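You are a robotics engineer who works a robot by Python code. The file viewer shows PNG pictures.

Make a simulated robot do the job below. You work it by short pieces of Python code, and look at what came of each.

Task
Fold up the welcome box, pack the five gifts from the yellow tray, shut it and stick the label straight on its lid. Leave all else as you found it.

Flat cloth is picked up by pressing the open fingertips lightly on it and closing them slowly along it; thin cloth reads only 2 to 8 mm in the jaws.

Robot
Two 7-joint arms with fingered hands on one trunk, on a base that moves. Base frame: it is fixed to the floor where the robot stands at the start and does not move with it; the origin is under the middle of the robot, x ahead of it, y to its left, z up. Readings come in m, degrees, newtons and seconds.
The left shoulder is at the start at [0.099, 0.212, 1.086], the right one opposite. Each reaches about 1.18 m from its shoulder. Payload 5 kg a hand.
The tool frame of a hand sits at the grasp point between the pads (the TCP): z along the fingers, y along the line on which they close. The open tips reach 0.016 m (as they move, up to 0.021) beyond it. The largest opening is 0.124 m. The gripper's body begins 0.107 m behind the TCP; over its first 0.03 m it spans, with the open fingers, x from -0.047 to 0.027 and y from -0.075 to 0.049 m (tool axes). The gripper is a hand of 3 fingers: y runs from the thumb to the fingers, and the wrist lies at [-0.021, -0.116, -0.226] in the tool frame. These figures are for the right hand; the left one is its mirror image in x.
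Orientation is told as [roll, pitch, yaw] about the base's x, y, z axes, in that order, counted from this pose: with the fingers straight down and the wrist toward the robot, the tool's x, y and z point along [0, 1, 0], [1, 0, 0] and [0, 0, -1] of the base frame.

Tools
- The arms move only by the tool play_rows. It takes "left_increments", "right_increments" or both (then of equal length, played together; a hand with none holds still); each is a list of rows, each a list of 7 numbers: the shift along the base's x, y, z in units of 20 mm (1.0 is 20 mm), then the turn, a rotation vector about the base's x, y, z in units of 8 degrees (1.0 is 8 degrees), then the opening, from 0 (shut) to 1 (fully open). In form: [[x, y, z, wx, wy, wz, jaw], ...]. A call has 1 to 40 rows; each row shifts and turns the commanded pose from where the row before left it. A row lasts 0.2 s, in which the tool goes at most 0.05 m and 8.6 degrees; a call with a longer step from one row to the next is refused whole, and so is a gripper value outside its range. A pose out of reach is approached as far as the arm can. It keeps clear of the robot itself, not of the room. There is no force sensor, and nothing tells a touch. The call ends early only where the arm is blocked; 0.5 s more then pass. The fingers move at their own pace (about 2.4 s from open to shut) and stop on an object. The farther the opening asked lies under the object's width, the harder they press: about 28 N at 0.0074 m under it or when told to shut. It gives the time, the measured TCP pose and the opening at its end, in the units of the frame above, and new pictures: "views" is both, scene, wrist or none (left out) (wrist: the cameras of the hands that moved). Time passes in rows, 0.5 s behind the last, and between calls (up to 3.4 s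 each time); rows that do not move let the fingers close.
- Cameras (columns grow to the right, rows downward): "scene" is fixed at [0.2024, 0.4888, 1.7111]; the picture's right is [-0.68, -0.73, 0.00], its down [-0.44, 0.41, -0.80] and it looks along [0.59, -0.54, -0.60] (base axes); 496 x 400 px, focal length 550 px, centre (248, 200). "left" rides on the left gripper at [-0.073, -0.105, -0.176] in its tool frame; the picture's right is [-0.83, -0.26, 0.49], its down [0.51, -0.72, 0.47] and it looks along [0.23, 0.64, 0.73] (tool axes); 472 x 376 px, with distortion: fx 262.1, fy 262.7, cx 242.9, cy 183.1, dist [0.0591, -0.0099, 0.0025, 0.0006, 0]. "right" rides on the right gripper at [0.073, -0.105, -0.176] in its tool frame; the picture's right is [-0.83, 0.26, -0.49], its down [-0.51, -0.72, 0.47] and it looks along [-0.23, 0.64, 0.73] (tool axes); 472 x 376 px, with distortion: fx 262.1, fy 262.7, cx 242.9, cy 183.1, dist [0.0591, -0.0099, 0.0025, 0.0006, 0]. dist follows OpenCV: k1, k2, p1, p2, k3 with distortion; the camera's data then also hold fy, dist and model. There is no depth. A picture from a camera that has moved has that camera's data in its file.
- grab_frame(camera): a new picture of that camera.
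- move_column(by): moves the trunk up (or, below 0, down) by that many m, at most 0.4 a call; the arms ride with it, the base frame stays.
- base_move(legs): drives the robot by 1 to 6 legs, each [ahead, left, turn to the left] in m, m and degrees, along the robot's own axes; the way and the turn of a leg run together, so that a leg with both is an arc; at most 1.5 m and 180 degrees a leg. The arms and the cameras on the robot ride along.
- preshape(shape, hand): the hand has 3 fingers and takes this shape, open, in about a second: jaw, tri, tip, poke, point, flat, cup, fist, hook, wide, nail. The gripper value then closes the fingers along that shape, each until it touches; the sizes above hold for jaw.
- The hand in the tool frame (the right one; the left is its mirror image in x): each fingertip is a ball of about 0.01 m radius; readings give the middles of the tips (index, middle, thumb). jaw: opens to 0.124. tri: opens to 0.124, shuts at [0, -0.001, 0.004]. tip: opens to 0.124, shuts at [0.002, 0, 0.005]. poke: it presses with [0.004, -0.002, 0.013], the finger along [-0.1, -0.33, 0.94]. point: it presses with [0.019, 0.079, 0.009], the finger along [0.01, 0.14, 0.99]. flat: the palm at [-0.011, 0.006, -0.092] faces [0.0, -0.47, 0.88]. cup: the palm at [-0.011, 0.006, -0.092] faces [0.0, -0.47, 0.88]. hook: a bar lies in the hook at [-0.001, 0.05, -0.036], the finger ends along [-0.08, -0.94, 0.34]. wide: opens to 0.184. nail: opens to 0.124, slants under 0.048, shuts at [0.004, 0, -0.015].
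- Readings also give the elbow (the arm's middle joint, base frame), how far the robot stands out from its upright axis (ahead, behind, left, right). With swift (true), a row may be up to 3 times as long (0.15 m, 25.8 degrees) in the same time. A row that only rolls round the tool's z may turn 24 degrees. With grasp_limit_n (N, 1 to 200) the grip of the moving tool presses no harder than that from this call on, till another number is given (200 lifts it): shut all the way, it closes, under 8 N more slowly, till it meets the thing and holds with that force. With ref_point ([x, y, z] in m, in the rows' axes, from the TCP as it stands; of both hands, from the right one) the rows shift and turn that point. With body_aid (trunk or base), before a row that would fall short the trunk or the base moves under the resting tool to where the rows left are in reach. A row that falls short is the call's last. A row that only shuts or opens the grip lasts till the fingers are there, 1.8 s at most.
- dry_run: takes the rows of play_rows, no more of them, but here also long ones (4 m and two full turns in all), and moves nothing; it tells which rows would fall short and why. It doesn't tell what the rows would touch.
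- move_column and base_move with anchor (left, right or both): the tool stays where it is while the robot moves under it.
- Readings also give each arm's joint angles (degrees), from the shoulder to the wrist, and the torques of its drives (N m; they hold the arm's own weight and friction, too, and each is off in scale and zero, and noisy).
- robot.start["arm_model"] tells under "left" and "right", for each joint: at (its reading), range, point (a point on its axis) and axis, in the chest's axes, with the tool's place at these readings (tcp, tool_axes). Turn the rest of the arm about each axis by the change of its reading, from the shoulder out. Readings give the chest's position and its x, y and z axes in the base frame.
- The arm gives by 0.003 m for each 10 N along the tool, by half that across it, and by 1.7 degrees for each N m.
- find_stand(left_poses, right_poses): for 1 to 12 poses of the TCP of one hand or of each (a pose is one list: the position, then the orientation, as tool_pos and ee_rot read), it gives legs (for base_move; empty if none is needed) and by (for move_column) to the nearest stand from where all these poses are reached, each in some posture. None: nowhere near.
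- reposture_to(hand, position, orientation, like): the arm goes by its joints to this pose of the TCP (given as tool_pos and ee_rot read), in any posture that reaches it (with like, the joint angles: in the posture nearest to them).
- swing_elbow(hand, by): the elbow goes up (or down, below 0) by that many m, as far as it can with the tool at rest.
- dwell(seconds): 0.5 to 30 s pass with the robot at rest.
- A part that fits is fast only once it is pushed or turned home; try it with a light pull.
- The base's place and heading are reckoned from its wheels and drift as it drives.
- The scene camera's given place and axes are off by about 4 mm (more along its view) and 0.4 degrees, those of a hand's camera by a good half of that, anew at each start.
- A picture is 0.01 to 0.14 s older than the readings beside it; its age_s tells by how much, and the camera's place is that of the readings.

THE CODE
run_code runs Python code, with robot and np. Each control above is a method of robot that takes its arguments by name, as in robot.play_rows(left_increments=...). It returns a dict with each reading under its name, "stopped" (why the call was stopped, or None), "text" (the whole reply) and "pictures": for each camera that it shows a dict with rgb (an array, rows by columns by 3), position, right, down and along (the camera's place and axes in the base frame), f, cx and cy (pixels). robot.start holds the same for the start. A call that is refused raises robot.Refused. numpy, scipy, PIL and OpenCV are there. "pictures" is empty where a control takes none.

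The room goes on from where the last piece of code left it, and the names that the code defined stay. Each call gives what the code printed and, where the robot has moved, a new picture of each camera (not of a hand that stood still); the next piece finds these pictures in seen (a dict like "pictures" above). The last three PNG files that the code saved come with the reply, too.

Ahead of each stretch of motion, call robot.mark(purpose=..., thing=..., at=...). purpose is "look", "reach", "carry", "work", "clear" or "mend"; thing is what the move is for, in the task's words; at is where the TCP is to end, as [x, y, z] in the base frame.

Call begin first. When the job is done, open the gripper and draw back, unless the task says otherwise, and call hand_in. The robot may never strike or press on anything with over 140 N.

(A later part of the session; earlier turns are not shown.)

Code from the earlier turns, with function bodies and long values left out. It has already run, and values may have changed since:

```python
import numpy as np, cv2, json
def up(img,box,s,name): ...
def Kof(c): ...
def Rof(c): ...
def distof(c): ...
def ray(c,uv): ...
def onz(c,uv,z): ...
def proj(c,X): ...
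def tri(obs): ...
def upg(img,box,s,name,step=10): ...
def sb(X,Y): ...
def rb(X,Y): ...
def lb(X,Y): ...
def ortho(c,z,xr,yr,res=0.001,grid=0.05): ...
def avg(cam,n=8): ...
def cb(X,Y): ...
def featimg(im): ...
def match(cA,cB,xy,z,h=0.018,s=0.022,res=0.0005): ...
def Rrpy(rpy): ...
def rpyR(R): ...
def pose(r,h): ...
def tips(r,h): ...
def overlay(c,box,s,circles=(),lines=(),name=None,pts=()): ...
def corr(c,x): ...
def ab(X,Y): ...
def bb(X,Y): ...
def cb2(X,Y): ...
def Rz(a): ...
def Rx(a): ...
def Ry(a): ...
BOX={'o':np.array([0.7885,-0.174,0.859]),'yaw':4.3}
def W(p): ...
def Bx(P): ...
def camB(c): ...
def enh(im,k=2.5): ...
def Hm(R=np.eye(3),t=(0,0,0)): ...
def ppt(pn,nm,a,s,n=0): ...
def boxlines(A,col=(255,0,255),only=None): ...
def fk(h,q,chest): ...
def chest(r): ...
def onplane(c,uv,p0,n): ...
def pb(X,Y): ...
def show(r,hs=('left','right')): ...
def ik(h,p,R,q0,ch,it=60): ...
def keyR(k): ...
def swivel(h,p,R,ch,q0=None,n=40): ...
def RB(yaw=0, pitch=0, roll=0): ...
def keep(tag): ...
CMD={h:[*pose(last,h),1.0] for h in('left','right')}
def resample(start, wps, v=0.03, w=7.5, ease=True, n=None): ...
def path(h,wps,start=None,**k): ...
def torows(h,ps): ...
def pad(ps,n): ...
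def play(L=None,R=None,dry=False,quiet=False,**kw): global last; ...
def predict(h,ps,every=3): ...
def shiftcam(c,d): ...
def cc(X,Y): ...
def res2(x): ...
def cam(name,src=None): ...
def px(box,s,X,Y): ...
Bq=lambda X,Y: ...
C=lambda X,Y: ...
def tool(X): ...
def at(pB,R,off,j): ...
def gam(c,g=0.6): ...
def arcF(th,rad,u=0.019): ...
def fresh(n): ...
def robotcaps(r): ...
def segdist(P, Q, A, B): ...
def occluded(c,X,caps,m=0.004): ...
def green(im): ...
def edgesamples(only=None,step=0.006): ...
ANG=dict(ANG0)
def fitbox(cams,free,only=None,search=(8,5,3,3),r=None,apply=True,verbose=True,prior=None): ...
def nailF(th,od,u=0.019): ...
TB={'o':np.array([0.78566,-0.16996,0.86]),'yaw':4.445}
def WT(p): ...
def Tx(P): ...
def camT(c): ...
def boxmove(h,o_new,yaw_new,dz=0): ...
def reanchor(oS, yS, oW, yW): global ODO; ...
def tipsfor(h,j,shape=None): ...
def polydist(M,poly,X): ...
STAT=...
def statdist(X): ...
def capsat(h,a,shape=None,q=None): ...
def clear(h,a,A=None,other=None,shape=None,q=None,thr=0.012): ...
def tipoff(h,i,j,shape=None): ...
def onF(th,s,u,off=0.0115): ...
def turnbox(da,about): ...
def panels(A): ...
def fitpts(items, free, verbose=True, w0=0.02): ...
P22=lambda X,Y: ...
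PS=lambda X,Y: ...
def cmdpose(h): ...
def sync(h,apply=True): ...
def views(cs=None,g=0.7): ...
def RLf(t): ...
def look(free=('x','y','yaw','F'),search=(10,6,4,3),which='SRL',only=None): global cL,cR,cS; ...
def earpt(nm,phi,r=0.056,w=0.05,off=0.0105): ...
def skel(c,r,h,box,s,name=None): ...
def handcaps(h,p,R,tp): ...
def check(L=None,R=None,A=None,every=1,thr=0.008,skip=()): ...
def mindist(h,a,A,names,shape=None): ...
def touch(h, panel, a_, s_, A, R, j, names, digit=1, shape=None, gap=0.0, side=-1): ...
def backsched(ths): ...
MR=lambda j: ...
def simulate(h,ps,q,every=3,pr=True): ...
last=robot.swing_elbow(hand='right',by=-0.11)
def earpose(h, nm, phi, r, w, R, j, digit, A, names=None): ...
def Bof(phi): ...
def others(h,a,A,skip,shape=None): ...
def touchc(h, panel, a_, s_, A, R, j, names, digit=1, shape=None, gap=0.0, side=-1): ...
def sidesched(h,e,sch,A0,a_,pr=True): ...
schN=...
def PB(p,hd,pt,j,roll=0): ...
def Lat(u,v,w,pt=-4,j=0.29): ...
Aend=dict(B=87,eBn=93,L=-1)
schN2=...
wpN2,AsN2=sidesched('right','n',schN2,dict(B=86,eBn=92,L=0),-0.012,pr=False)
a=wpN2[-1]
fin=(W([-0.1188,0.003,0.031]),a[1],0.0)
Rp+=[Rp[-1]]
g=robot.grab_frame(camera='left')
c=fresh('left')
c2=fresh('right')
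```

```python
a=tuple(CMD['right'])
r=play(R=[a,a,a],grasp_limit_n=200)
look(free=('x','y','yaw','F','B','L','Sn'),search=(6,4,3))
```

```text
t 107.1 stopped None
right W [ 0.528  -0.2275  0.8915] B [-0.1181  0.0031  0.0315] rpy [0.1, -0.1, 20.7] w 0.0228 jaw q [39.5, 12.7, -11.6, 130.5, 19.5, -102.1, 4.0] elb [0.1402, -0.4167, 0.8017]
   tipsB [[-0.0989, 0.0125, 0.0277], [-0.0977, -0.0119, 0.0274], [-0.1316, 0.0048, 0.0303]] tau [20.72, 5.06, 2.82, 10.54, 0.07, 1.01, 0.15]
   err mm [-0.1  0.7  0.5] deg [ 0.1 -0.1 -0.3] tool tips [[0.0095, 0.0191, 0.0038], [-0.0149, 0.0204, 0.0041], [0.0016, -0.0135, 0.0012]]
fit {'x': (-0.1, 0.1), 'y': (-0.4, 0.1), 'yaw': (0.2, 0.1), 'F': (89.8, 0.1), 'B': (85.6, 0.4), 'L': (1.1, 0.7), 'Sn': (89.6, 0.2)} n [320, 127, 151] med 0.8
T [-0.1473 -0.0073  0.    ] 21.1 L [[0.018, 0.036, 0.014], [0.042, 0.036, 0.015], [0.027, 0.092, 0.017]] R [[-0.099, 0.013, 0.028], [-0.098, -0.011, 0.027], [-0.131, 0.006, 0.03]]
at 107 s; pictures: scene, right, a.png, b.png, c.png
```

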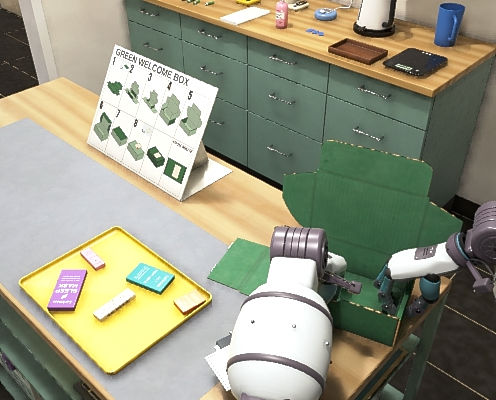

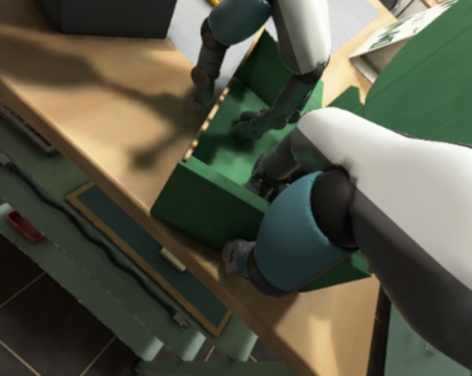

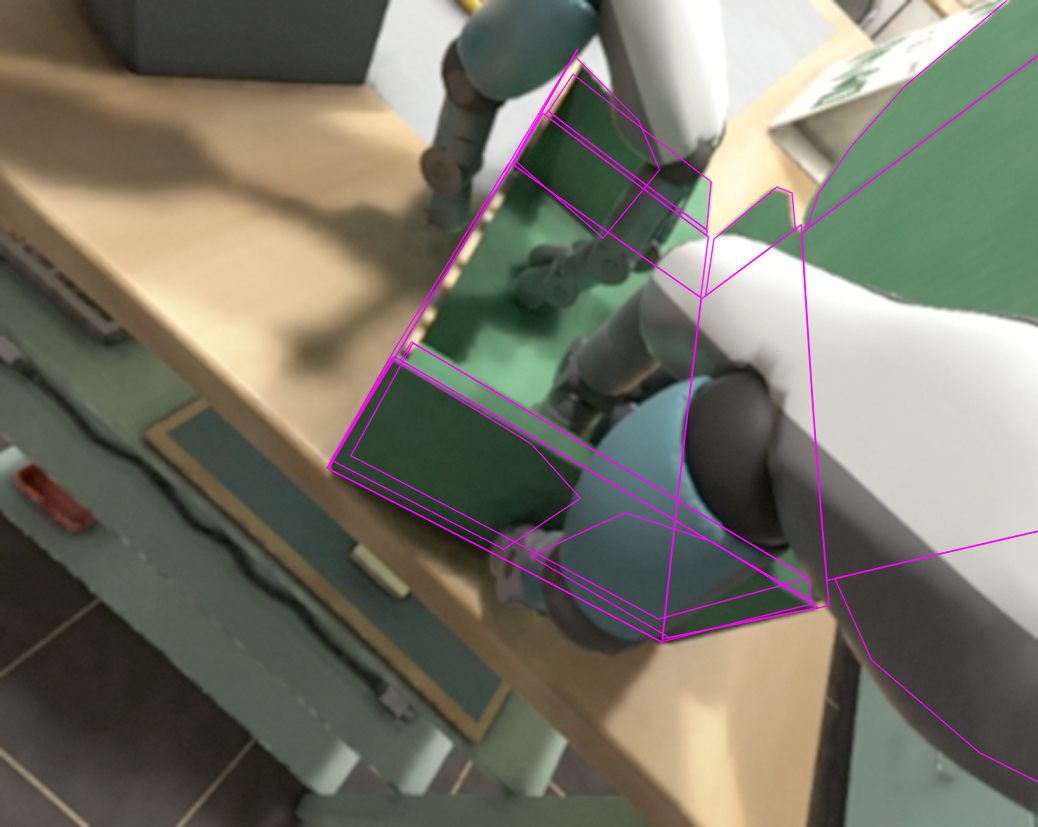

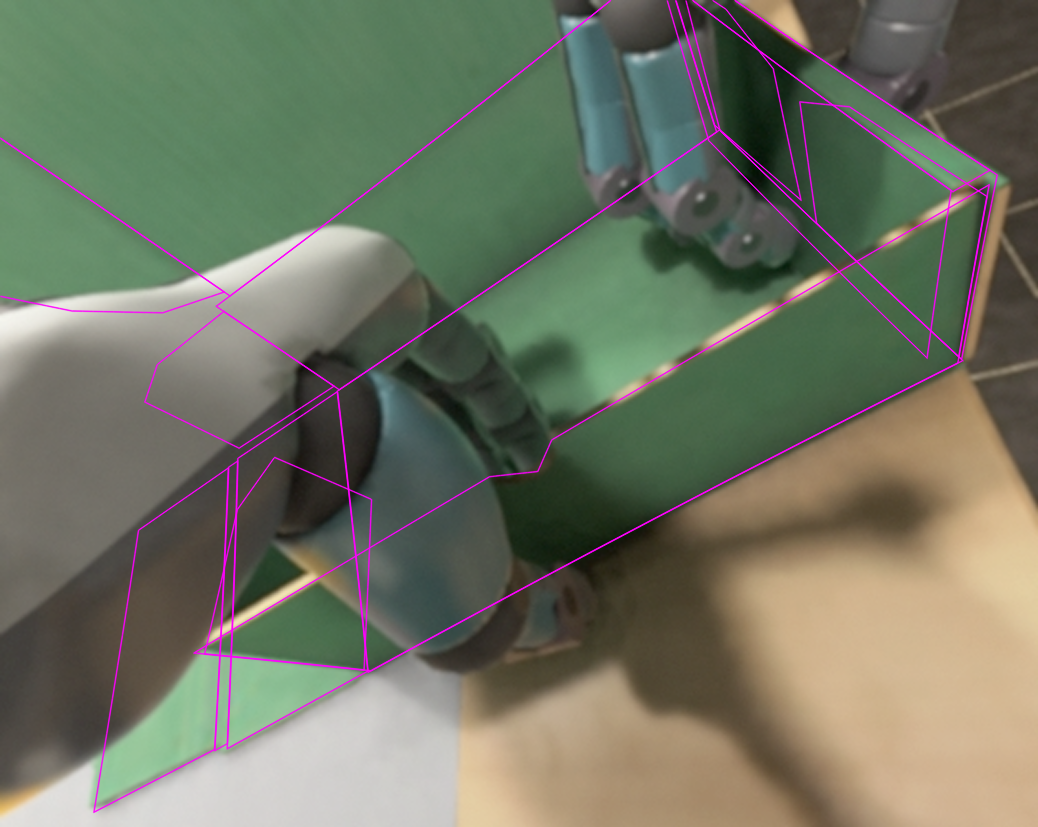

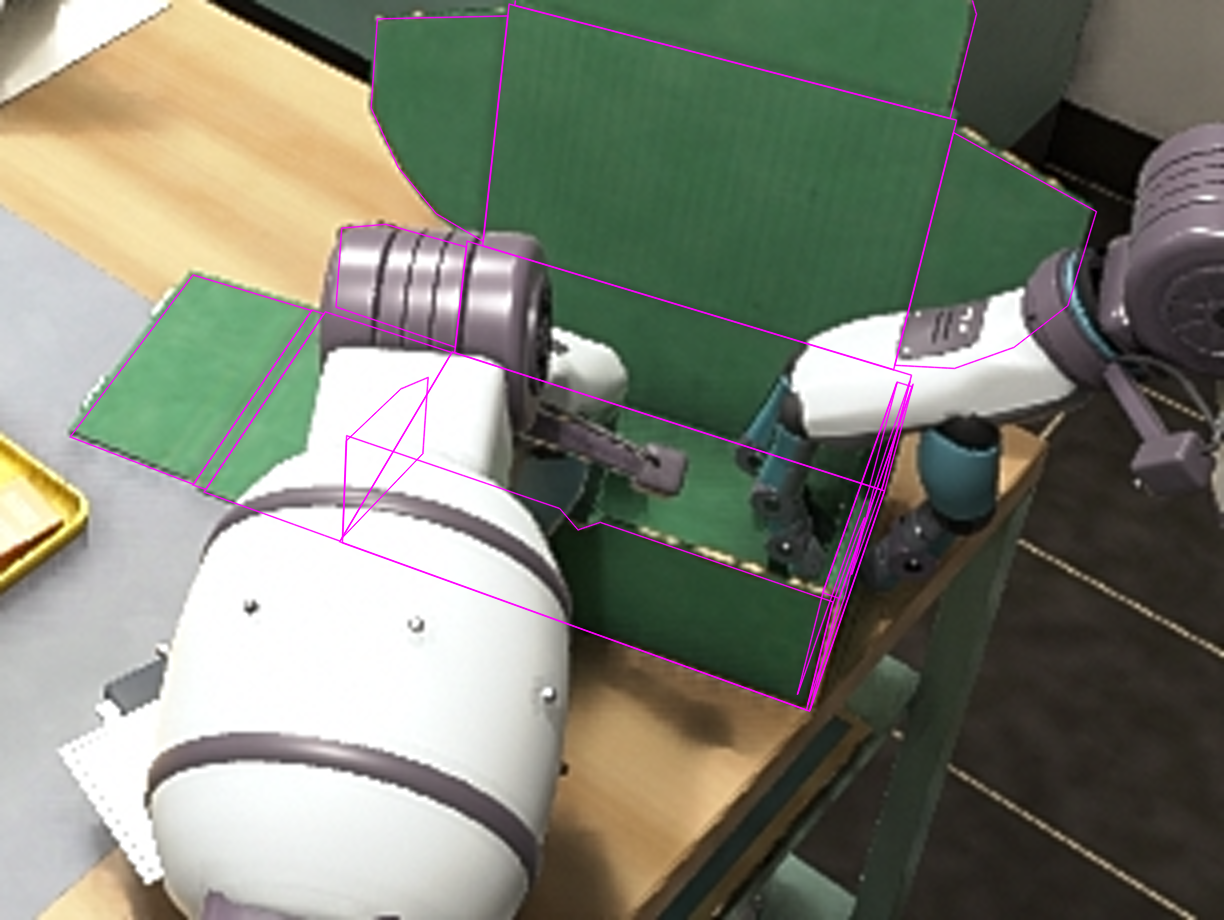

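```python
def avg(n,k=6):
    cs=[fresh(n) for _ in range(k)];c=dict(cs[0]);c['rgb']=np.mean([x['rgb'].astype(float) for x in cs],0).round().astype(np.uint8);return c
c=avg('left')
ls=[(W([u,-0.075,0.002]),W([u,0.075,0.002]),col) for u,col in((-0.114,(255,0,0)),(-0.104,(0,0,255)))]
overlay(gam(c,0.45),(270,0,430,150),7,lines=ls,name='a.png')
up(gam(c,0.45)['rgb'],(270,0,430,150),7,'b.png')
c3=avg('scene');up(gam(c3,0.55)['rgb'],(350,250,450,360),9,'c.png')
```

```text
at 108 s; pictures: a.png, b.png, c.png
```

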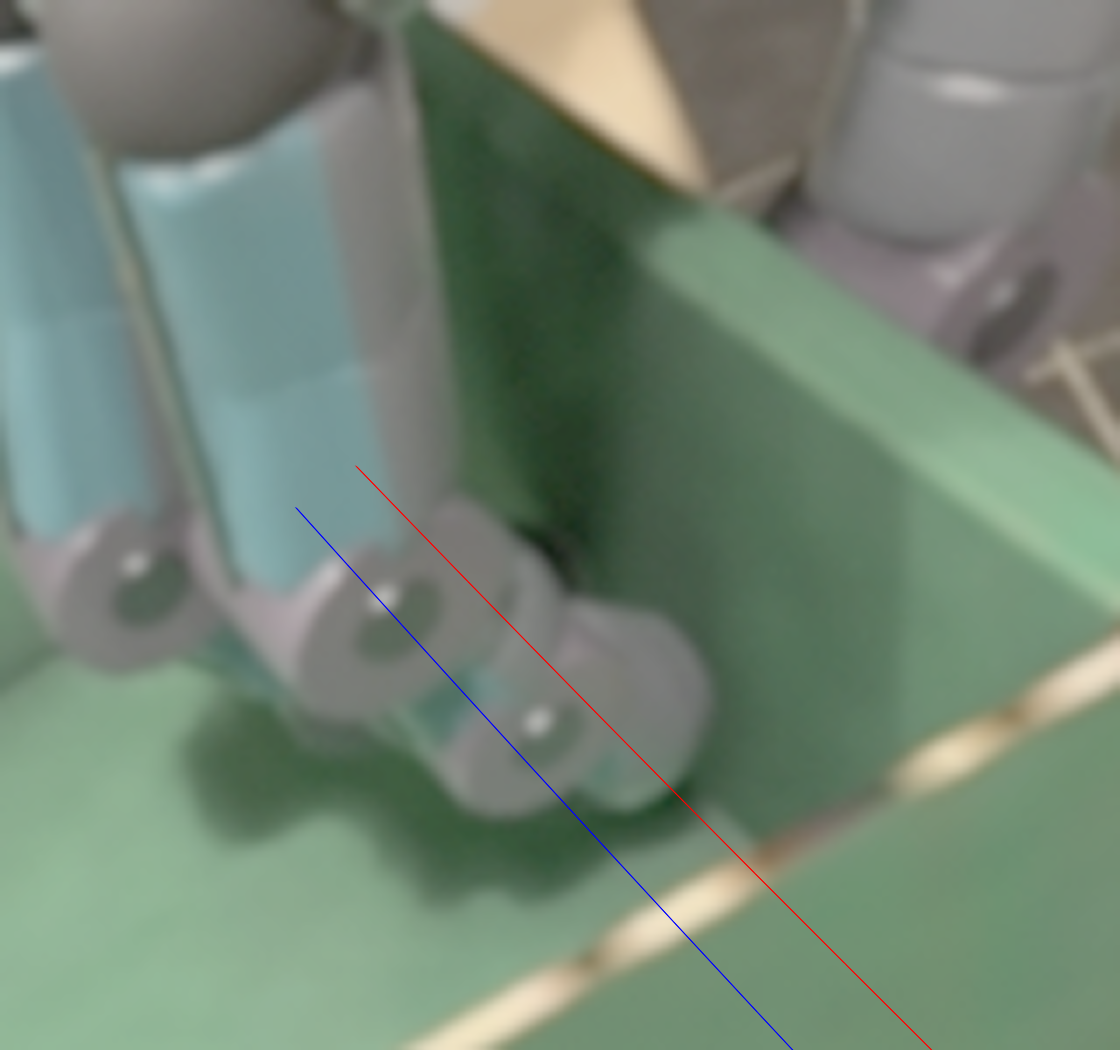

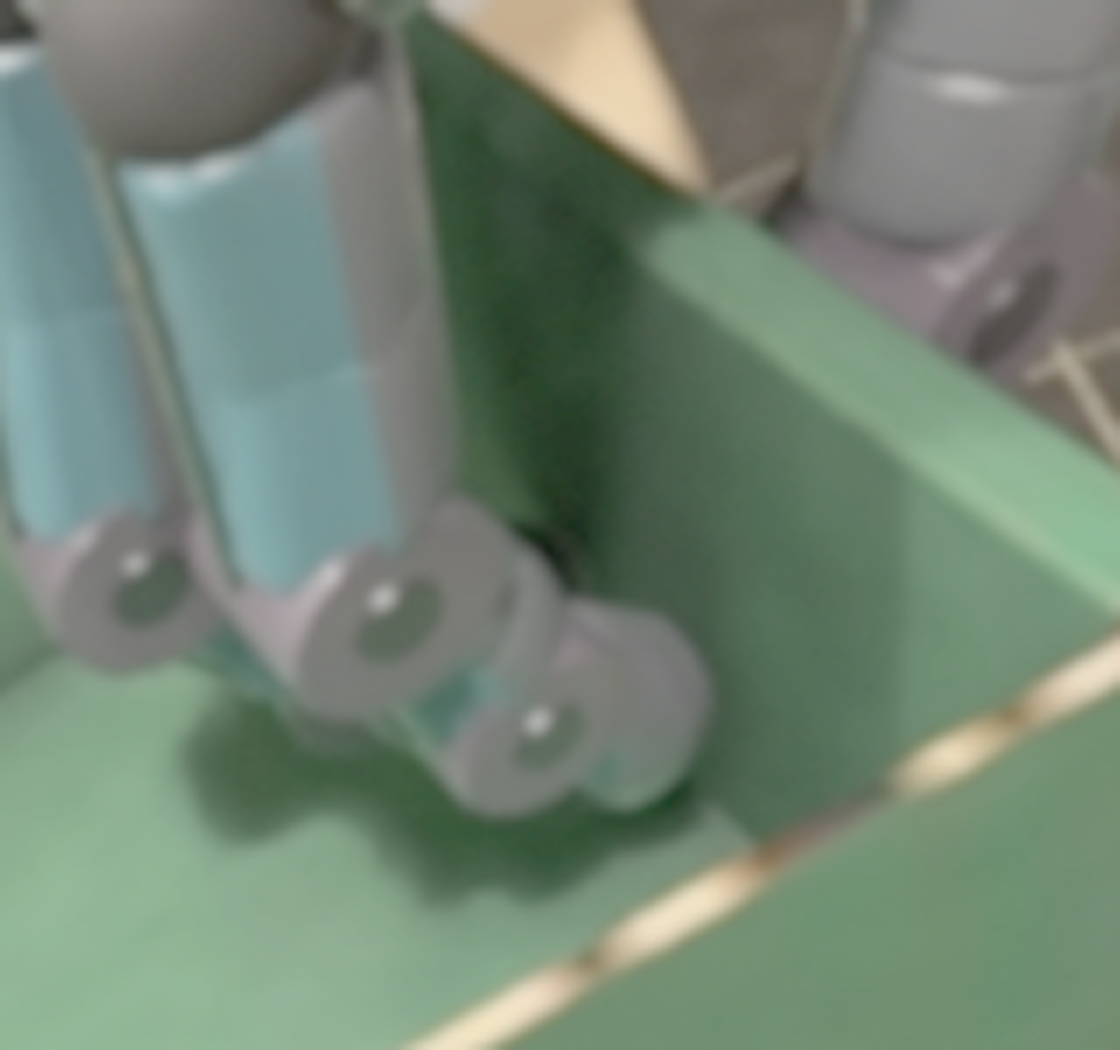

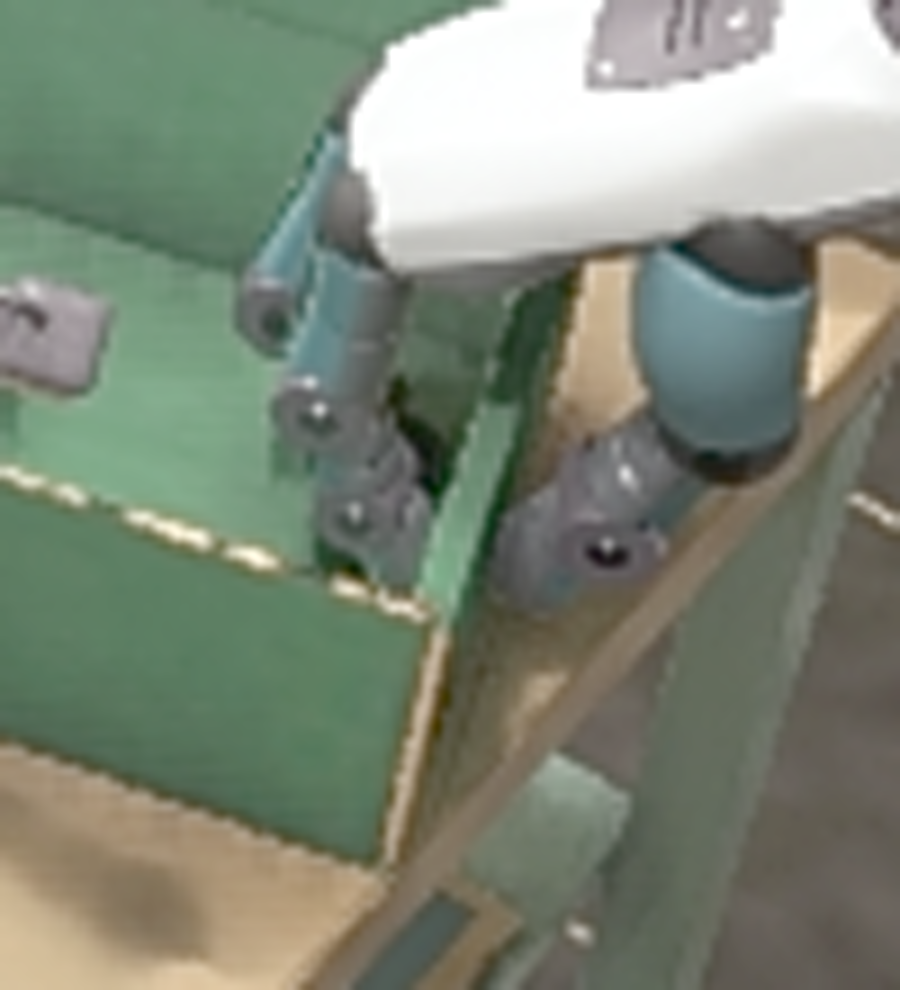

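```python
ANG.update(Sn=90,Rn=90,In=90,eFn=90,eBn=90,B=86,L=0.5)
print(STAT)
for phi,hds,pts_ in [(0,(-75,-90,-105),(20,30,40)),(20,(-75,-90,-105),(10,20,30)),(45,(-80,-95,-110),(5,15,25)),(70,(-90,-105,-120),(0,10,20)),(95,(-100,-115,-130),(0,10,20)),(120,(-105,-120,-135),(0,10,20)),(140,(-110,-125,-140),(0,10,20))]:
    res=[];A=dict(B=88,eBf=phi);pn=panels({**ANG,**A});sg=np.sign(pn['eBf'][0][2,0])
    for hd in hds:
        for pt in pts_:
            for j in (0.12,0.3):
                for r,w in ((.048,.052),(.058,.048)):
                    R_=RB(hd,pt);c_=[at(ppt(pn,'eBf',sg*w,r,-0.0108),R_,tipoff('left',0,j),j)]
                    a=c_[0];b=mindist('left',a,A,['eBf'])
                    res.append((min(others('left',a,A,['eBf'])[0],int(b[0]*1000)+8),others('left',a,A,['eBf']),hd,pt,j,r,w,round(b[0]*1000),b[2],b[3].tolist()))
    res.sort(key=lambda x:-x[0]);print(phi)
    for x in res[:6]: print('   ',x[1:])
```

```text
{'table': ((0.6, 0.125, -0.1), (0.888, 0.335, 0.1), -0.45), 'dispenser': ((-0.1435, 0.253, 0.037), (0.0585, 0.054, 0.037), 15.3), 'label': ((-0.1335, 0.277, 0.076), (0.038, 0.057, 0.001), 15.3), 'tray': ((0.215, 0.31, 0.008), (0.17, 0.137, 0.008), 0), 'card': ((0.55, -0.09, 0.14), (0.2, 0.1, 0.14), 0)}
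0
    ((6, 'Df', 'idx0'), -105, 30, 0.3, 0.058, 0.048, -1, 'idx1', [0.074, 0.057])
    ((11, 'Df', 'idx0'), -105, 40, 0.12, 0.058, 0.048, -4, 'idx1', [0.073, 0.058])
    ((7, 'Df', 'idx0'), -90, 40, 0.12, 0.058, 0.048, -4, 'idx1', [0.073, 0.057])
    ((3, 'Df', 'idx0'), -75, 40, 0.12, 0.058, 0.048, -4, 'idx1', [0.073, 0.056])
    ((3, 'Df', 'idx0'), -105, 30, 0.12, 0.058, 0.048, 0, 'idx1', [0.074, 0.057])
    ((3, 'Df', 'idx0'), -105, 40, 0.3, 0.048, 0.052, -4, 'idx1', [0.077, 0.048])
20
    ((11, 'Df', 'idx0'), -75, 30, 0.12, 0.058, 0.048, 0, 'idx1', [0.074, 0.057])
    ((10, 'Sf', 'thb2'), -75, 30, 0.3, 0.058, 0.048, -1, 'idx1', [0.074, 0.057])
    ((9, 'Df', 'idx0'), -90, 20, 0.3, 0.058, 0.048, 0, 'idx2', [0.048, 0.058])
    ((13, 'Df', 'idx0'), -90, 30, 0.12, 0.058, 0.048, 0, 'idx1', [0.074, 0.057])
    ((10, 'Sf', 'thb2'), -90, 30, 0.3, 0.058, 0.048, -1, 'idx1', [0.074, 0.057])
    ((9, 'Df', 'idx0'), -105, 20, 0.3, 0.058, 0.048, 0, 'idx2', [0.048, 0.058])
45
    ((9, 'Df', 'idx0'), -80, 5, 0.12, 0.058, 0.048, 0, 'idx2', [0.048, 0.058])
    ((13, 'Df', 'idx0'), -80, 5, 0.3, 0.058, 0.048, 0, 'idx2', [0.048, 0.058])
    ((8, 'Df', 'idx0'), -80, 15, 0.12, 0.048, 0.052, 0, 'idx2', [0.052, 0.048])
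    ((17, 'Df', 'idx0'), -80, 15, 0.12, 0.058, 0.048, 0, 'idx2', [0.048, 0.058])
    ((10, 'Df', 'idx0'), -80, 15, 0.3, 0.048, 0.052, 0, 'idx2', [0.052, 0.048])
    ((19, 'Df', 'idx0'), -80, 15, 0.3, 0.058, 0.048, 0, 'idx2', [0.048, 0.058])
70
    ((12, 'Df', 'mid0'), -90, 0, 0.12, 0.058, 0.048, 0, 'idx2', [0.048, 0.058])
    ((16, 'Df', 'mid0'), -90, 0, 0.3, 0.058, 0.048, 0, 'idx2', [0.048, 0.058])
    ((10, 'Df', 'mid0'), -90, 10, 0.12, 0.048, 0.052, 0, 'thb2', [0.046, 0.083])
    ((20, 'Df', 'mid0'), -90, 10, 0.12, 0.058, 0.048, 0, 'idx2', [0.048, 0.058])
    ((12, 'Df', 'mid0'), -90, 10, 0.3, 0.048, 0.052, 0, 'idx2', [0.052, 0.048])
    ((23, 'Df', 'mid0'), -90, 10, 0.3, 0.058, 0.048, 0, 'idx2', [0.048, 0.058])
95
    ((18, 'Df', 'mid0'), -100, 20, 0.12, 0.048, 0.052, -3, 'idx1', [0.072, 0.044])
    ((16, 'eFf', 'thb0'), -100, 20, 0.12, 0.058, 0.048, -3, 'idx1', [0.068, 0.054])
    ((18, 'eFf', 'thb0'), -100, 20, 0.3, 0.048, 0.052, -3, 'idx1', [0.072, 0.044])
    ((14, 'eFf', 'thb0'), -100, 20, 0.3, 0.058, 0.048, -3, 'idx1', [0.068, 0.054])
    ((10, 'Df', 'mid0'), -100, 10, 0.12, 0.048, 0.052, -4, 'idx1', [0.07, 0.041])
    ((13, 'Df', 'mid0'), -100, 10, 0.3, 0.048, 0.052, -4, 'idx1', [0.071, 0.041])
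120
    ((6, 'eFf', 'thb1'), -105, 20, 0.12, 0.048, 0.052, -5, 'idx1', [0.072, 0.046])
    ((6, 'eFf', 'thb0'), -105, 20, 0.3, 0.048, 0.052, -4, 'idx1', [0.072, 0.046])
    ((14, 'Df', 'mid0'), -120, 20, 0.3, 0.048, 0.052, -5, 'idx1', [0.072, 0.047])
    ((15, 'eFf', 'thb2'), -120, 20, 0.3, 0.058, 0.048, -5, 'idx1', [0.068, 0.057])
    ((11, 'Df', 'mid0'), -120, 20, 0.12, 0.048, 0.052, -5, 'idx1', [0.071, 0.047])
    ((8, 'eFf', 'thb2'), -120, 20, 0.12, 0.058, 0.048, -5, 'idx1', [0.067, 0.057])
140
    ((0, 'eFf', 'thb2'), -110, 10, 0.3, 0.048, 0.052, -8, 'idx1', [0.071, 0.047])
    ((-1, 'eFf', 'thb2'), -110, 20, 0.3, 0.048, 0.052, -5, 'idx1', [0.072, 0.048])
    ((2, 'L', 'mid0'), -125, 20, 0.12, 0.048, 0.052, -10, 'mid1', [0.071, 0.024])
    ((2, 'eFf', 'thb2'), -125, 20, 0.12, 0.058, 0.048, -10, 'mid1', [0.074, 0.034])
    ((5, 'L', 'mid0'), -125, 20, 0.3, 0.048, 0.052, -9, 'mid1', [0.071, 0.024])
    ((3, 'eFf', 'thb2'), -125, 20, 0.3, 0.058, 0.048, -9, 'mid1', [0.067, 0.034])
at 108 s; pictures: none, as the robot has not moved
```

```python
import copy,contextlib
@contextlib.contextmanager
def boxat(cT,yawT):
    o,y=BOX['o'].copy(),BOX['yaw']
    BOX['o']=WT([cT[0],cT[1],0]);BOX['yaw']=yawT+TB['yaw']
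    try: yield
    finally: BOX['o'],BOX['yaw']=o,y
print(TB)
gB=Bx(CMD['right'][0]);print('grip',gB)
def boxfoot(A=None):
    pn=panels({**ANG,**(A or {})});X=[]
    for nm,(M,poly) in pn.items():
        for i in range(len(poly)):
            for t in np.linspace(0,1,6)[:-1]:
                q=np.array(poly[i])*(1-t)+np.array(poly[(i+1)%len(poly)])*t;X.append(W(ppt(pn,nm,*q)))
    return np.array(X)
def turnplan(keys,n):
    # keys: (yawT, grip T-u, grip T-v)
    k=np.array(keys);s=np.linspace(0,1,n+1)[1:];s=0.5*s+0.5*(0.5-0.5*np.cos(np.pi*s));out=[]
    from scipy.interpolate import PchipInterpolator as PC
    f=PC(k[:,0],k[:,1:])
    for y in k[0,0]+s*(k[-1,0]-k[0,0]):
        g=f(y);c=g-(Rz(y)@gB)[:2];out.append((y,c))
    return out
g0=Tx(CMD['right'][0]);y0=BOX['yaw']-TB['yaw'];print(g0,y0)
tp_=turnplan([(y0,g0[0],g0[1]),(40,-0.235,-0.135),(65,-0.2,-0.215),(90,-0.175,-0.235),(105,-0.158,-0.215),(120,-0.14,-0.175)],18)
Rturn=[]
for y,c in tp_:
    with boxat(c,y):
        d=statdist(boxfoot({'eBf':95}));Rturn.append((W(gB),RB(0,0),0.0))
        print(round(y),c.round(3),{k:round(v.min()*1000) for k,v in d.items() if k!='table'})
predict('right',Rturn)
d=play(R=Rturn,dry=True)
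```

```text
{'o': array([ 0.78566, -0.16996,  0.86   ]), 'yaw': 4.445}
grip [-0.11803487  0.00311812  0.031     ]
[-0.26130083 -0.03810908  0.031     ] 16.64594164373127
20 [-0.146 -0.016] {'dispenser': 115, 'label': 134, 'tray': 23, 'card': 205}
24 [-0.145 -0.026] {'dispenser': 114, 'label': 136, 'tray': 17, 'card': 207}
29 [-0.143 -0.037] {'dispenser': 110, 'label': 139, 'tray': 10, 'card': 212}
34 [-0.143 -0.049] {'dispenser': 103, 'label': 142, 'tray': 3, 'card': 221}
40 [-0.143 -0.062] {'dispenser': 93, 'label': 133, 'tray': 19, 'card': 236}
47 [-0.143 -0.077] {'dispenser': 76, 'label': 119, 'tray': 30, 'card': 255}
54 [-0.143 -0.093] {'dispenser': 54, 'label': 103, 'tray': 44, 'card': 279}
61 [-0.145 -0.106] {'dispenser': 39, 'label': 93, 'tray': 55, 'card': 309}
68 [-0.15  -0.111] {'dispenser': 25, 'label': 85, 'tray': 53, 'card': 347}
76 [-0.157 -0.114] {'dispenser': 14, 'label': 81, 'tray': 68, 'card': 374}
83 [-0.164 -0.116] {'dispenser': 19, 'label': 87, 'tray': 103, 'card': 403}
90 [-0.172 -0.117] {'dispenser': 20, 'label': 87, 'tray': 143, 'card': 421}
96 [-0.178 -0.112] {'dispenser': 17, 'label': 84, 'tray': 179, 'card': 418}
102 [-0.183 -0.104] {'dispenser': 1, 'label': 80, 'tray': 206, 'card': 411}
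108 [-0.188 -0.096] {'dispenser': 15, 'label': 91, 'tray': 226, 'card': 398}
113 [-0.192 -0.087] {'dispenser': 37, 'label': 106, 'tray': 240, 'card': 388}
117 [-0.194 -0.079] {'dispenser': 52, 'label': 117, 'tray': 247, 'card': 381}
120 [-0.196 -0.071] {'dispenser': 62, 'label': 116, 'tray': 253, 'card': 377}
   0 [  40.   14.   -9.  129.   24. -101.    0.] e 0.0 elbow [ 0.14 -0.43  0.81] wrist [ 0.44 -0.31  1.12]
   3 [ 42.  20.  -3. 123.  41. -99. -14.] e 0.0 elbow [ 0.15 -0.48  0.83] wrist [ 0.48 -0.39  1.12]
   6 [  47.   27.    0.  110.   59. -100.  -35.] e 0.0 elbow [ 0.18 -0.53  0.87] wrist [ 0.54 -0.48  1.12]
   9 [  55.   31.   -3.   96.   71. -106.  -57.] e 0.0 elbow [ 0.23 -0.56  0.91] wrist [ 0.62 -0.53  1.12]
   12 [  63.   31.  -11.   86.   76. -113.  -75.] e 0.0 elbow [ 0.27 -0.56  0.94] wrist [ 0.68 -0.52  1.12]
   15 [  71.   33.  -26.   79.   84. -113.  -86.] e 0.0 elbow [ 0.31 -0.56  0.99] wrist [ 0.72 -0.47  1.12]
   17 [  75.   32.  -33.   76.   87. -113.  -91.] e 0.0 elbow [ 0.33 -0.56  1.  ] wrist [ 0.74 -0.44  1.12]
18 rows: every row is in reach
right fingertips at the last pose, as now bent (base frame): [[0.645, -0.348, 0.887], [0.664, -0.332, 0.887], [0.664, -0.363, 0.889]]
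at 108 s; pictures: scene, right
```

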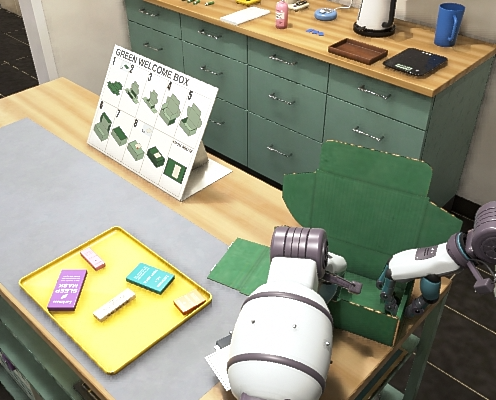

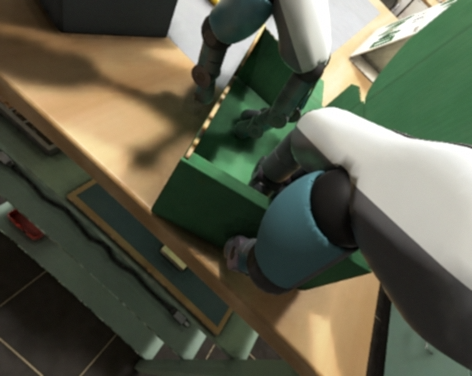

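```python
print(panels(ANG)['If'][0].round(2))
Aend=dict(B=86,eBf=95,L=0)
schF=[(S,RI,s,180-hd,pt,j) for S,RI,s,hd,pt,j in schN]
qL0=np.array(last['left_joint angles']);ch=chest(last)
for cT,yT in (((-0.196,-0.071),120),((-0.21,-0.07),120),((-0.19,-0.07),128)):
  with boxat(cT,yT):
    print('====',cT,yT)
    for dh in (0,16):
        sc=[(S,RI,s,hd+(dh if S<80 else dh/2 if RI<50 else 0),pt,j) for S,RI,s,hd,pt,j in schF]
        wpF,AsF=sidesched('left','f',sc,Aend,-0.0,pr=False)
        q=qL0.copy();o=[]
        for a,A in zip(wpF,AsF):
            q,e,pts=ik('left',a[0],a[1],q,ch,200);c=clear('left',a,A,q=q,thr=0.03)
            o.append((A['Sf'],{k:v for k,v in c.items() if k in('table','dispenser','label','Df')},round(e,3)))
            if A['Sf'] in(0,60) or A is AsF[-1]: print('   q',q.round(0),pts[3].round(2),pts[5].round(2))
        print(dh,o[:7])
```

```text
[[ 0.    1.    0.    0.21]
 [-1.    0.    0.    0.  ]
 [ 0.    0.    1.    0.  ]
 [ 0.    0.    0.    1.  ]]
==== (-0.196, -0.071) 120
   q [  13.   23.  -12.  103.  138.  -52. -113.] [-0.07  0.29  0.81] [0.35 0.17 0.74]
   q [ 24.  39. -22. 125. 128. -25. -86.] [0.02 0.39 0.87] [0.38 0.14 0.94]
   q [ 143.   20. -145.  116.  162.    8.  -45.] [0.42 0.25 1.43] [ 0.5  -0.03  1.1 ]
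0 [(0, {'table': ('mid2', 14)}, np.float64(0.0)), (15, {'table': ('mid2', 13)}, np.float64(0.0)), (30, {}, np.float64(0.0)), (45, {}, np.float64(0.0)), (60, {}, np.float64(0.0)), (75, {}, np.float64(0.0)), (90, {}, np.float64(0.0))]
   q [ 34.  51. -62. 109.  45.  42. -13.] [0.06 0.46 0.93] [0.29 0.13 0.74]
   q [ 26.  47. -36. 132.  78.   7. -43.] [0.02 0.44 0.91] [0.31 0.1  0.94]
   q [ 54.  15. -35. 121.  38. -94.  -2.] [0.24 0.21 0.85] [ 0.47 -0.06  1.12]
16 [(0, {'table': ('mid2', 14)}, np.float64(0.0)), (15, {'table': ('mid2', 13)}, np.float64(0.0)), (30, {}, np.float64(0.0)), (45, {}, np.float64(0.0)), (60, {}, np.float64(0.0)), (75, {}, np.float64(0.0)), (90, {}, np.float64(0.0))]
==== (-0.21, -0.07) 120
   q [  11.   23.  -12.  105.  138.  -52. -113.] [-0.08  0.29  0.81] [0.34 0.17 0.74]
   q [ 22.  39. -22. 126. 128. -25. -87.] [0.01 0.4  0.87] [0.36 0.14 0.94]
   q [ 143.   20. -145.  118.  162.    9.  -46.] [0.42 0.25 1.43] [ 0.49 -0.03  1.09]
0 [(0, {'table': ('mid2', 28)}, np.float64(0.0)), (15, {'table': ('mid2', 27)}, np.float64(0.0)), (30, {}, np.float64(0.0)), (45, {}, np.float64(0.0)), (60, {}, np.float64(0.0)), (75, {}, np.float64(0.0)), (90, {}, np.float64(0.0))]
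   q [ 31.  51. -60. 110.  43.  41. -13.] [0.04 0.46 0.93] [0.28 0.13 0.74]
   q [ 22.  45. -33. 133.  74.   5. -40.] [0.   0.43 0.9 ] [0.3  0.1  0.94]
   q [ 52.  15. -35. 123.  37. -95.  -1.] [0.23 0.21 0.84] [ 0.45 -0.06  1.12]
16 [(0, {'table': ('mid2', 28)}, np.float64(0.0)), (15, {'table': ('mid2', 27)}, np.float64(0.0)), (30, {}, np.float64(0.0)), (45, {}, np.float64(0.0)), (60, {}, np.float64(0.0)), (75, {}, np.float64(0.0)), (90, {}, np.float64(0.0))]
==== (-0.19, -0.07) 128
   q [ 54.  54. -86. 108.  51.  50. -14.] [0.14 0.47 0.98] [0.3  0.14 0.74]
   q [ 58.  60. -73. 130.  79.  25. -32.] [0.15 0.5  1.03] [0.33 0.11 0.94]
   q [ 142.   20. -145.  118.  162.   13.  -40.] [0.42 0.25 1.42] [ 0.49 -0.03  1.09]
0 [(0, {}, np.float64(0.0)), (15, {}, np.float64(0.0)), (30, {}, np.float64(0.0)), (45, {}, np.float64(0.0)), (60, {}, np.float64(0.0)), (75, {}, np.float64(0.0)), (90, {}, np.float64(0.0))]
   q [ 11.  36. -36. 113.  24.  30.  -5.] [-0.08  0.37  0.86] [0.25 0.09 0.74]
   q [ 12.  28. -24. 136.  29.  -6.  -9.] [-0.07  0.32  0.83] [0.27 0.06 0.94]
   q [ 54.  15. -38. 123.  32. -94.   8.] [0.24 0.21 0.85] [ 0.45 -0.08  1.12]
16 [(0, {}, np.float64(0.0)), (15, {}, np.float64(0.0)), (30, {}, np.float64(0.0)), (45, {}, np.float64(0.0)), (60, {}, np.float64(0.0)), (75, {}, np.float64(0.0)), (90, {}, np.float64(0.0))]
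at 108 s; pictures: none, as the robot has not moved
```

```python
def Lidx(p,hd,pt,j): return at(p,RB(hd,pt),tipoff('left',0,j),j)
app=[Lat(0.045,0.039,0.05,-2,0.29),Lat(0.075,0.03,0.102,6,0.28),Lidx([0.135,-0.01,0.112],-94,16,0.25),Lidx([0.2,-0.05,0.09],-98,26,0.22),Lidx([0.219,-0.085,0.062],-100,32,0.2),Lidx([0.212,-0.102,0.054],-100,34,0.2),Lidx([0.186,-0.103,0.052],-100,34,0.2)]
Lp=path('left',app,v=0.028,w=7)
check(L=Lp,A=dict(eBf=-1),thr=0.01)
schE=[(0,-100,34,.058,.052),(20,-98,28,.058,.05),(45,-98,20,.057,.05),(70,-103,18,.055,.05),(95,-112,20,.053,.05),(120,-124,23,.05,.048),(140,-135,26,.05,.046)]
wpE=[];AsE=[]
for phi,hd,pt,r,w in schE:
    A=dict(B=float(np.interp(phi,[0,45,95,140],[87,89,88,83])))
    a,b=earpose('left','eBf',phi,r,w,RB(hd,pt),0.2,0,A);wpE.append(a);AsE.append({**A,'eBf':phi})
    print(phi,b[2:],Bx(a[0]+tipsfor('left',.2)@a[1].T).round(3).tolist())
check(L=wpE,A=AsE,thr=0.012)
predict('left',Lp+path('left',wpE,start=Lp[-1],v=0.018))
```

```text
0  L {table: (idx2, 10), base: (idx2, 8), F: (thb2, 4)}
1  L {F: (thb2, 4)}
2  L {F: (thb2, 0)}
3  L {F: (thb2, 4)}
4  L {F: (thb2, 8)}
13  L {eBf: (idx2, 9)}
14  L {eBf: (thb2, 4), Df: (idx0, 8)}
rows 15 worst 0 ('left', [83.0, 10.0, -40.0, 48.0, 103.0, -62.0, -73.0], [0.41, 0.16, 1.02])
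0 ('thb0', array([0.07 , 0.082])) [[0.178, -0.18, 0.048], [0.201, -0.185, 0.048], [0.193, -0.145, 0.024]]
20 ('thb2', array([0.029, 0.084])) [[0.187, -0.095, 0.05], [0.211, -0.099, 0.051], [0.201, -0.057, 0.031]]
45 ('idx2', array([0.05 , 0.057])) [[0.168, -0.047, 0.052], [0.191, -0.05, 0.052], [0.182, -0.006, 0.038]]
70 ('idx1', array([0.069, 0.049])) [[0.15, -0.032, 0.052], [0.173, -0.038, 0.052], [0.168, 0.008, 0.04]]
95 ('idx1', array([0.07 , 0.049])) [[0.13, -0.026, 0.053], [0.152, -0.035, 0.053], [0.154, 0.01, 0.039]]
120 ('idx1', array([0.068, 0.05 ])) [[0.108, -0.032, 0.053], [0.127, -0.045, 0.053], [0.138, -0.002, 0.037]]
140 ('mid1', array([0.068, 0.029])) [[0.095, -0.036, 0.053], [0.112, -0.053, 0.053], [0.13, -0.013, 0.034]]
0  L {eBf: (thb0, 1), Df: (palm, 1)} R {Rn: (thb0, 11)}
1  L {eBf: (thb2, 0), Df: (idx0, 5)} R {Rn: (thb0, 11)}
2  L {eBf: (idx2, 0)} R {Rn: (thb0, 11)}
3  L {eBf: (idx1, 0)} R {Rn: (thb0, 11)}
6  L {eBf: (mid1, 0)} R {Rn: (thb0, 11)}
rows 7 worst 0 ('left', [91.0, 8.0, -48.0, 40.0, 109.0, -93.0, -89.0], [0.44, 0.14, 1.07])
   0 [ 82.  31. -60.  99.  70. -71. -13.] e 0.0 elbow [0.36 0.33 1.03] wrist [ 0.62 -0.01  1.12]
   3 [ 84.  32. -54.  98.  76. -69. -16.] e 0.0 elbow [0.36 0.34 1.04] wrist [0.64 0.02 1.17]
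   6 [ 84.  28. -50.  85.  84. -64. -32.] e 0.0 elbow [0.38 0.3  1.04] wrist [0.72 0.04 1.16]
   9 [ 85.  20. -45.  65.  94. -63. -54.] e 0.0 elbow [0.4  0.24 1.03] wrist [0.8  0.06 1.11]
   12 [ 87.   9. -39.  41. 103. -65. -76.] e 0.0 elbow [0.43 0.16 1.05] wrist [0.86 0.05 1.04]
   15 [ 84.   9. -40.  47. 103. -62. -74.] e 0.0 elbow [0.41 0.16 1.02] wrist [0.83 0.02 1.03]
   18 [ 87.   3. -40.  38. 103. -60. -77.] e 0.0 elbow [0.43 0.11 1.04] wrist [ 0.85 -0.03  1.02]
   21 [ 86.   6. -42.  44. 100. -60. -72.] e 0.0 elbow [0.42 0.13 1.03] wrist [ 0.84 -0.02  1.03]
   24 [ 84.  12. -44.  53.  98. -60. -65.] e 0.0 elbow [0.41 0.18 1.02] wrist [0.82 0.02 1.05]
   27 [ 84.  19. -48.  64.  93. -63. -55.] e 0.0 elbow [0.4  0.23 1.03] wrist [0.79 0.04 1.08]
   30 [ 86.  16. -47.  58. 102. -77. -71.] e 0.0 elbow [0.41 0.21 1.04] wrist [0.81 0.04 1.08]
   33 [ 91.   8. -48.  40. 108. -93. -89.] e 0.0 elbow [0.44 0.14 1.07] wrist [0.86 0.01 1.06]
at 108 s; pictures: none, as the robot has not moved
```

```python
app=[Lat(0.042,0.041,0.04,-3,0.29),Lat(0.055,0.042,0.098,0,0.29),Lidx([0.135,-0.005,0.115],-94,14,0.25),Lidx([0.2,-0.05,0.09],-98,26,0.22),Lidx([0.219,-0.085,0.062],-100,32,0.2),Lidx([0.212,-0.101,0.054],-100,34,0.2),Lidx([0.184,-0.101,0.052],-100,34,0.2)]
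Lp=path('left',app,v=0.028,w=7)
w_=check(L=Lp,A=dict(eBf=-1),thr=0.008,skip=('Rn',))
schE=[(0,-100,34,.058,.052),(20,-98,28,.058,.05),(45,-98,20,.057,.05),(70,-103,18,.057,.05),(95,-112,20,.056,.05),(120,-123,23,.055,.048),(140,-130,26,.056,.046)]
def earsweepL(schE):
    wpE=[];AsE=[]
    for phi,hd,pt,r,w in schE:
        A=dict(B=float(np.interp(phi,[0,45,95,140],[87,89,88,84])),eBf=phi)
        if phi<30:
            pn=panels({**ANG,**A});a=at(ppt(pn,'eBf',w,r,-0.0125),RB(hd,pt),tipoff('left',0,.2),.2);b=mindist('left',a,A,['eBf'])
        else: a,b=earpose('left','eBf',phi,r,w,RB(hd,pt),0.2,0,A)
        wpE.append(a);AsE.append(A)
        print(phi,round(b[0]*1000),b[2:],Bx(a[0]+tipsfor('left',.2)@a[1].T).round(3).tolist())
    return wpE,AsE
wpE,AsE=earsweepL(schE)
check(L=wpE,A=AsE,thr=0.012,skip=('Rn',))
Rpress=(CMD['right'][0]+[0,0,-0.006],CMD['right'][1],0.0)
if w_>=1:
    robot.mark(purpose='reach',thing='welcome box: far back ear',at=Lp[-1][0].tolist())
    play(L=Lp,R=[Rpress])
    look(free=('x','y','yaw','F','B','L'),search=(8,6,4,3))
```

```text
0  L {base: (idx2, 7), F: (thb2, 5)}
1  L {F: (thb2, 7)}
14  L {eBf: (idx2, 7)}
15  L {eBf: (thb2, 5), Df: (idx0, 7)}
rows 16 worst 5 ('left', [83.0, 10.0, -39.0, 49.0, 103.0, -62.0, -73.0], [0.41, 0.17, 1.01])
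0 1 ('idx1', array([0.072, 0.057])) [[0.178, -0.094, 0.052], [0.201, -0.098, 0.053], [0.193, -0.058, 0.028]]
20 2 ('idx2', array([0.05 , 0.058])) [[0.179, -0.072, 0.051], [0.202, -0.076, 0.052], [0.193, -0.034, 0.031]]
45 0 ('idx2', array([0.05 , 0.057])) [[0.168, -0.047, 0.052], [0.191, -0.05, 0.052], [0.182, -0.006, 0.038]]
70 0 ('idx1', array([0.069, 0.051])) [[0.151, -0.03, 0.052], [0.174, -0.036, 0.053], [0.168, 0.009, 0.04]]
95 0 ('idx1', array([0.07 , 0.052])) [[0.13, -0.023, 0.053], [0.152, -0.032, 0.053], [0.153, 0.013, 0.039]]
120 0 ('idx1', array([0.068, 0.055])) [[0.106, -0.027, 0.053], [0.125, -0.04, 0.053], [0.135, 0.003, 0.037]]
140 0 ('mid1', array([0.067, 0.034])) [[0.09, -0.033, 0.052], [0.108, -0.048, 0.052], [0.122, -0.007, 0.034]]
0  L {eBf: (idx1, 1), Df: (idx0, 4)}
1  L {eBf: (idx2, 2), Df: (idx0, 10)}
2  L {eBf: (idx2, 0)}
3  L {eBf: (idx1, 0)}
6  L {eFf: (thb2, 10), eBf: (mid1, 0)}
rows 7 worst 0 ('left', [88.0, 12.0, -48.0, 50.0, 109.0, -87.0, -83.0], [0.42, 0.18, 1.05])
t 111.3 stopped None
left W [ 0.8519 -0.1943  0.9038] B [ 0.1963 -0.0818  0.0438] rpy [0.2, -33.7, -79.2] w 0.0254 jaw q [83.1, 10.0, -39.5, 49.0, 102.4, -61.9, -73.1] elb [0.4096, 0.1665, 1.014]
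   tipsB [[0.1836, -0.1013, 0.0522], [0.2076, -0.1048, 0.052], [0.1995, -0.0643, 0.0288]] tau [47.41, -4.93, 8.17, 12.65, 1.76, 0.34, 0.23]
right W [ 0.5278 -0.2278  0.8895] B [-0.1182  0.0036  0.0295] rpy [0.0, -0.4, 20.7] w 0.0128 jaw q [39.2, 12.8, -11.5, 130.6, 19.6, -101.7, 3.9] elb [0.14, -0.4189, 0.8047]
   tipsB [[-0.1037, 0.0124, 0.0258], [-0.1032, -0.0123, 0.0268], [-0.1282, 0.0039, 0.0283]] tau [14.97, 5.04, 0.23, 2.67, -0.24, 0.36, -0.02]
   err mm [ 0.3  0.6 -0.2] deg [ 0.3 -0.1 -0.2] tool tips [[-0.009, 0.0225, 0.0049], [0.0152, 0.0217, 0.0047], [0.0, -0.0231, 0.0026]]
   err mm [-0.3  0.4  4.5] deg [ 0.1 -0.4 -0.3] tool tips [[0.0089, 0.0144, 0.0038], [-0.0158, 0.0151, 0.0028], [0.0002, -0.01, 0.0011]]
fit {'x': (4.0, 0.2), 'y': (-2.5, 0.2), 'yaw': (-1.2, 0.1), 'F': (90.2, 0.3), 'B': (91.7, 0.4), 'L': (-6.1, 0.7)} n [385, 225, 44] med 0.87
T [-0.1436 -0.0101  0.    ] 19.9 L [[0.183, -0.094, 0.052], [0.207, -0.097, 0.052], [0.198, -0.056, 0.029]] R [[-0.107, 0.014, 0.026], [-0.106, -0.011, 0.027], [-0.131, 0.005, 0.028]]
at 111 s; pictures: scene, right, left, a.png, b.png, c.png
```

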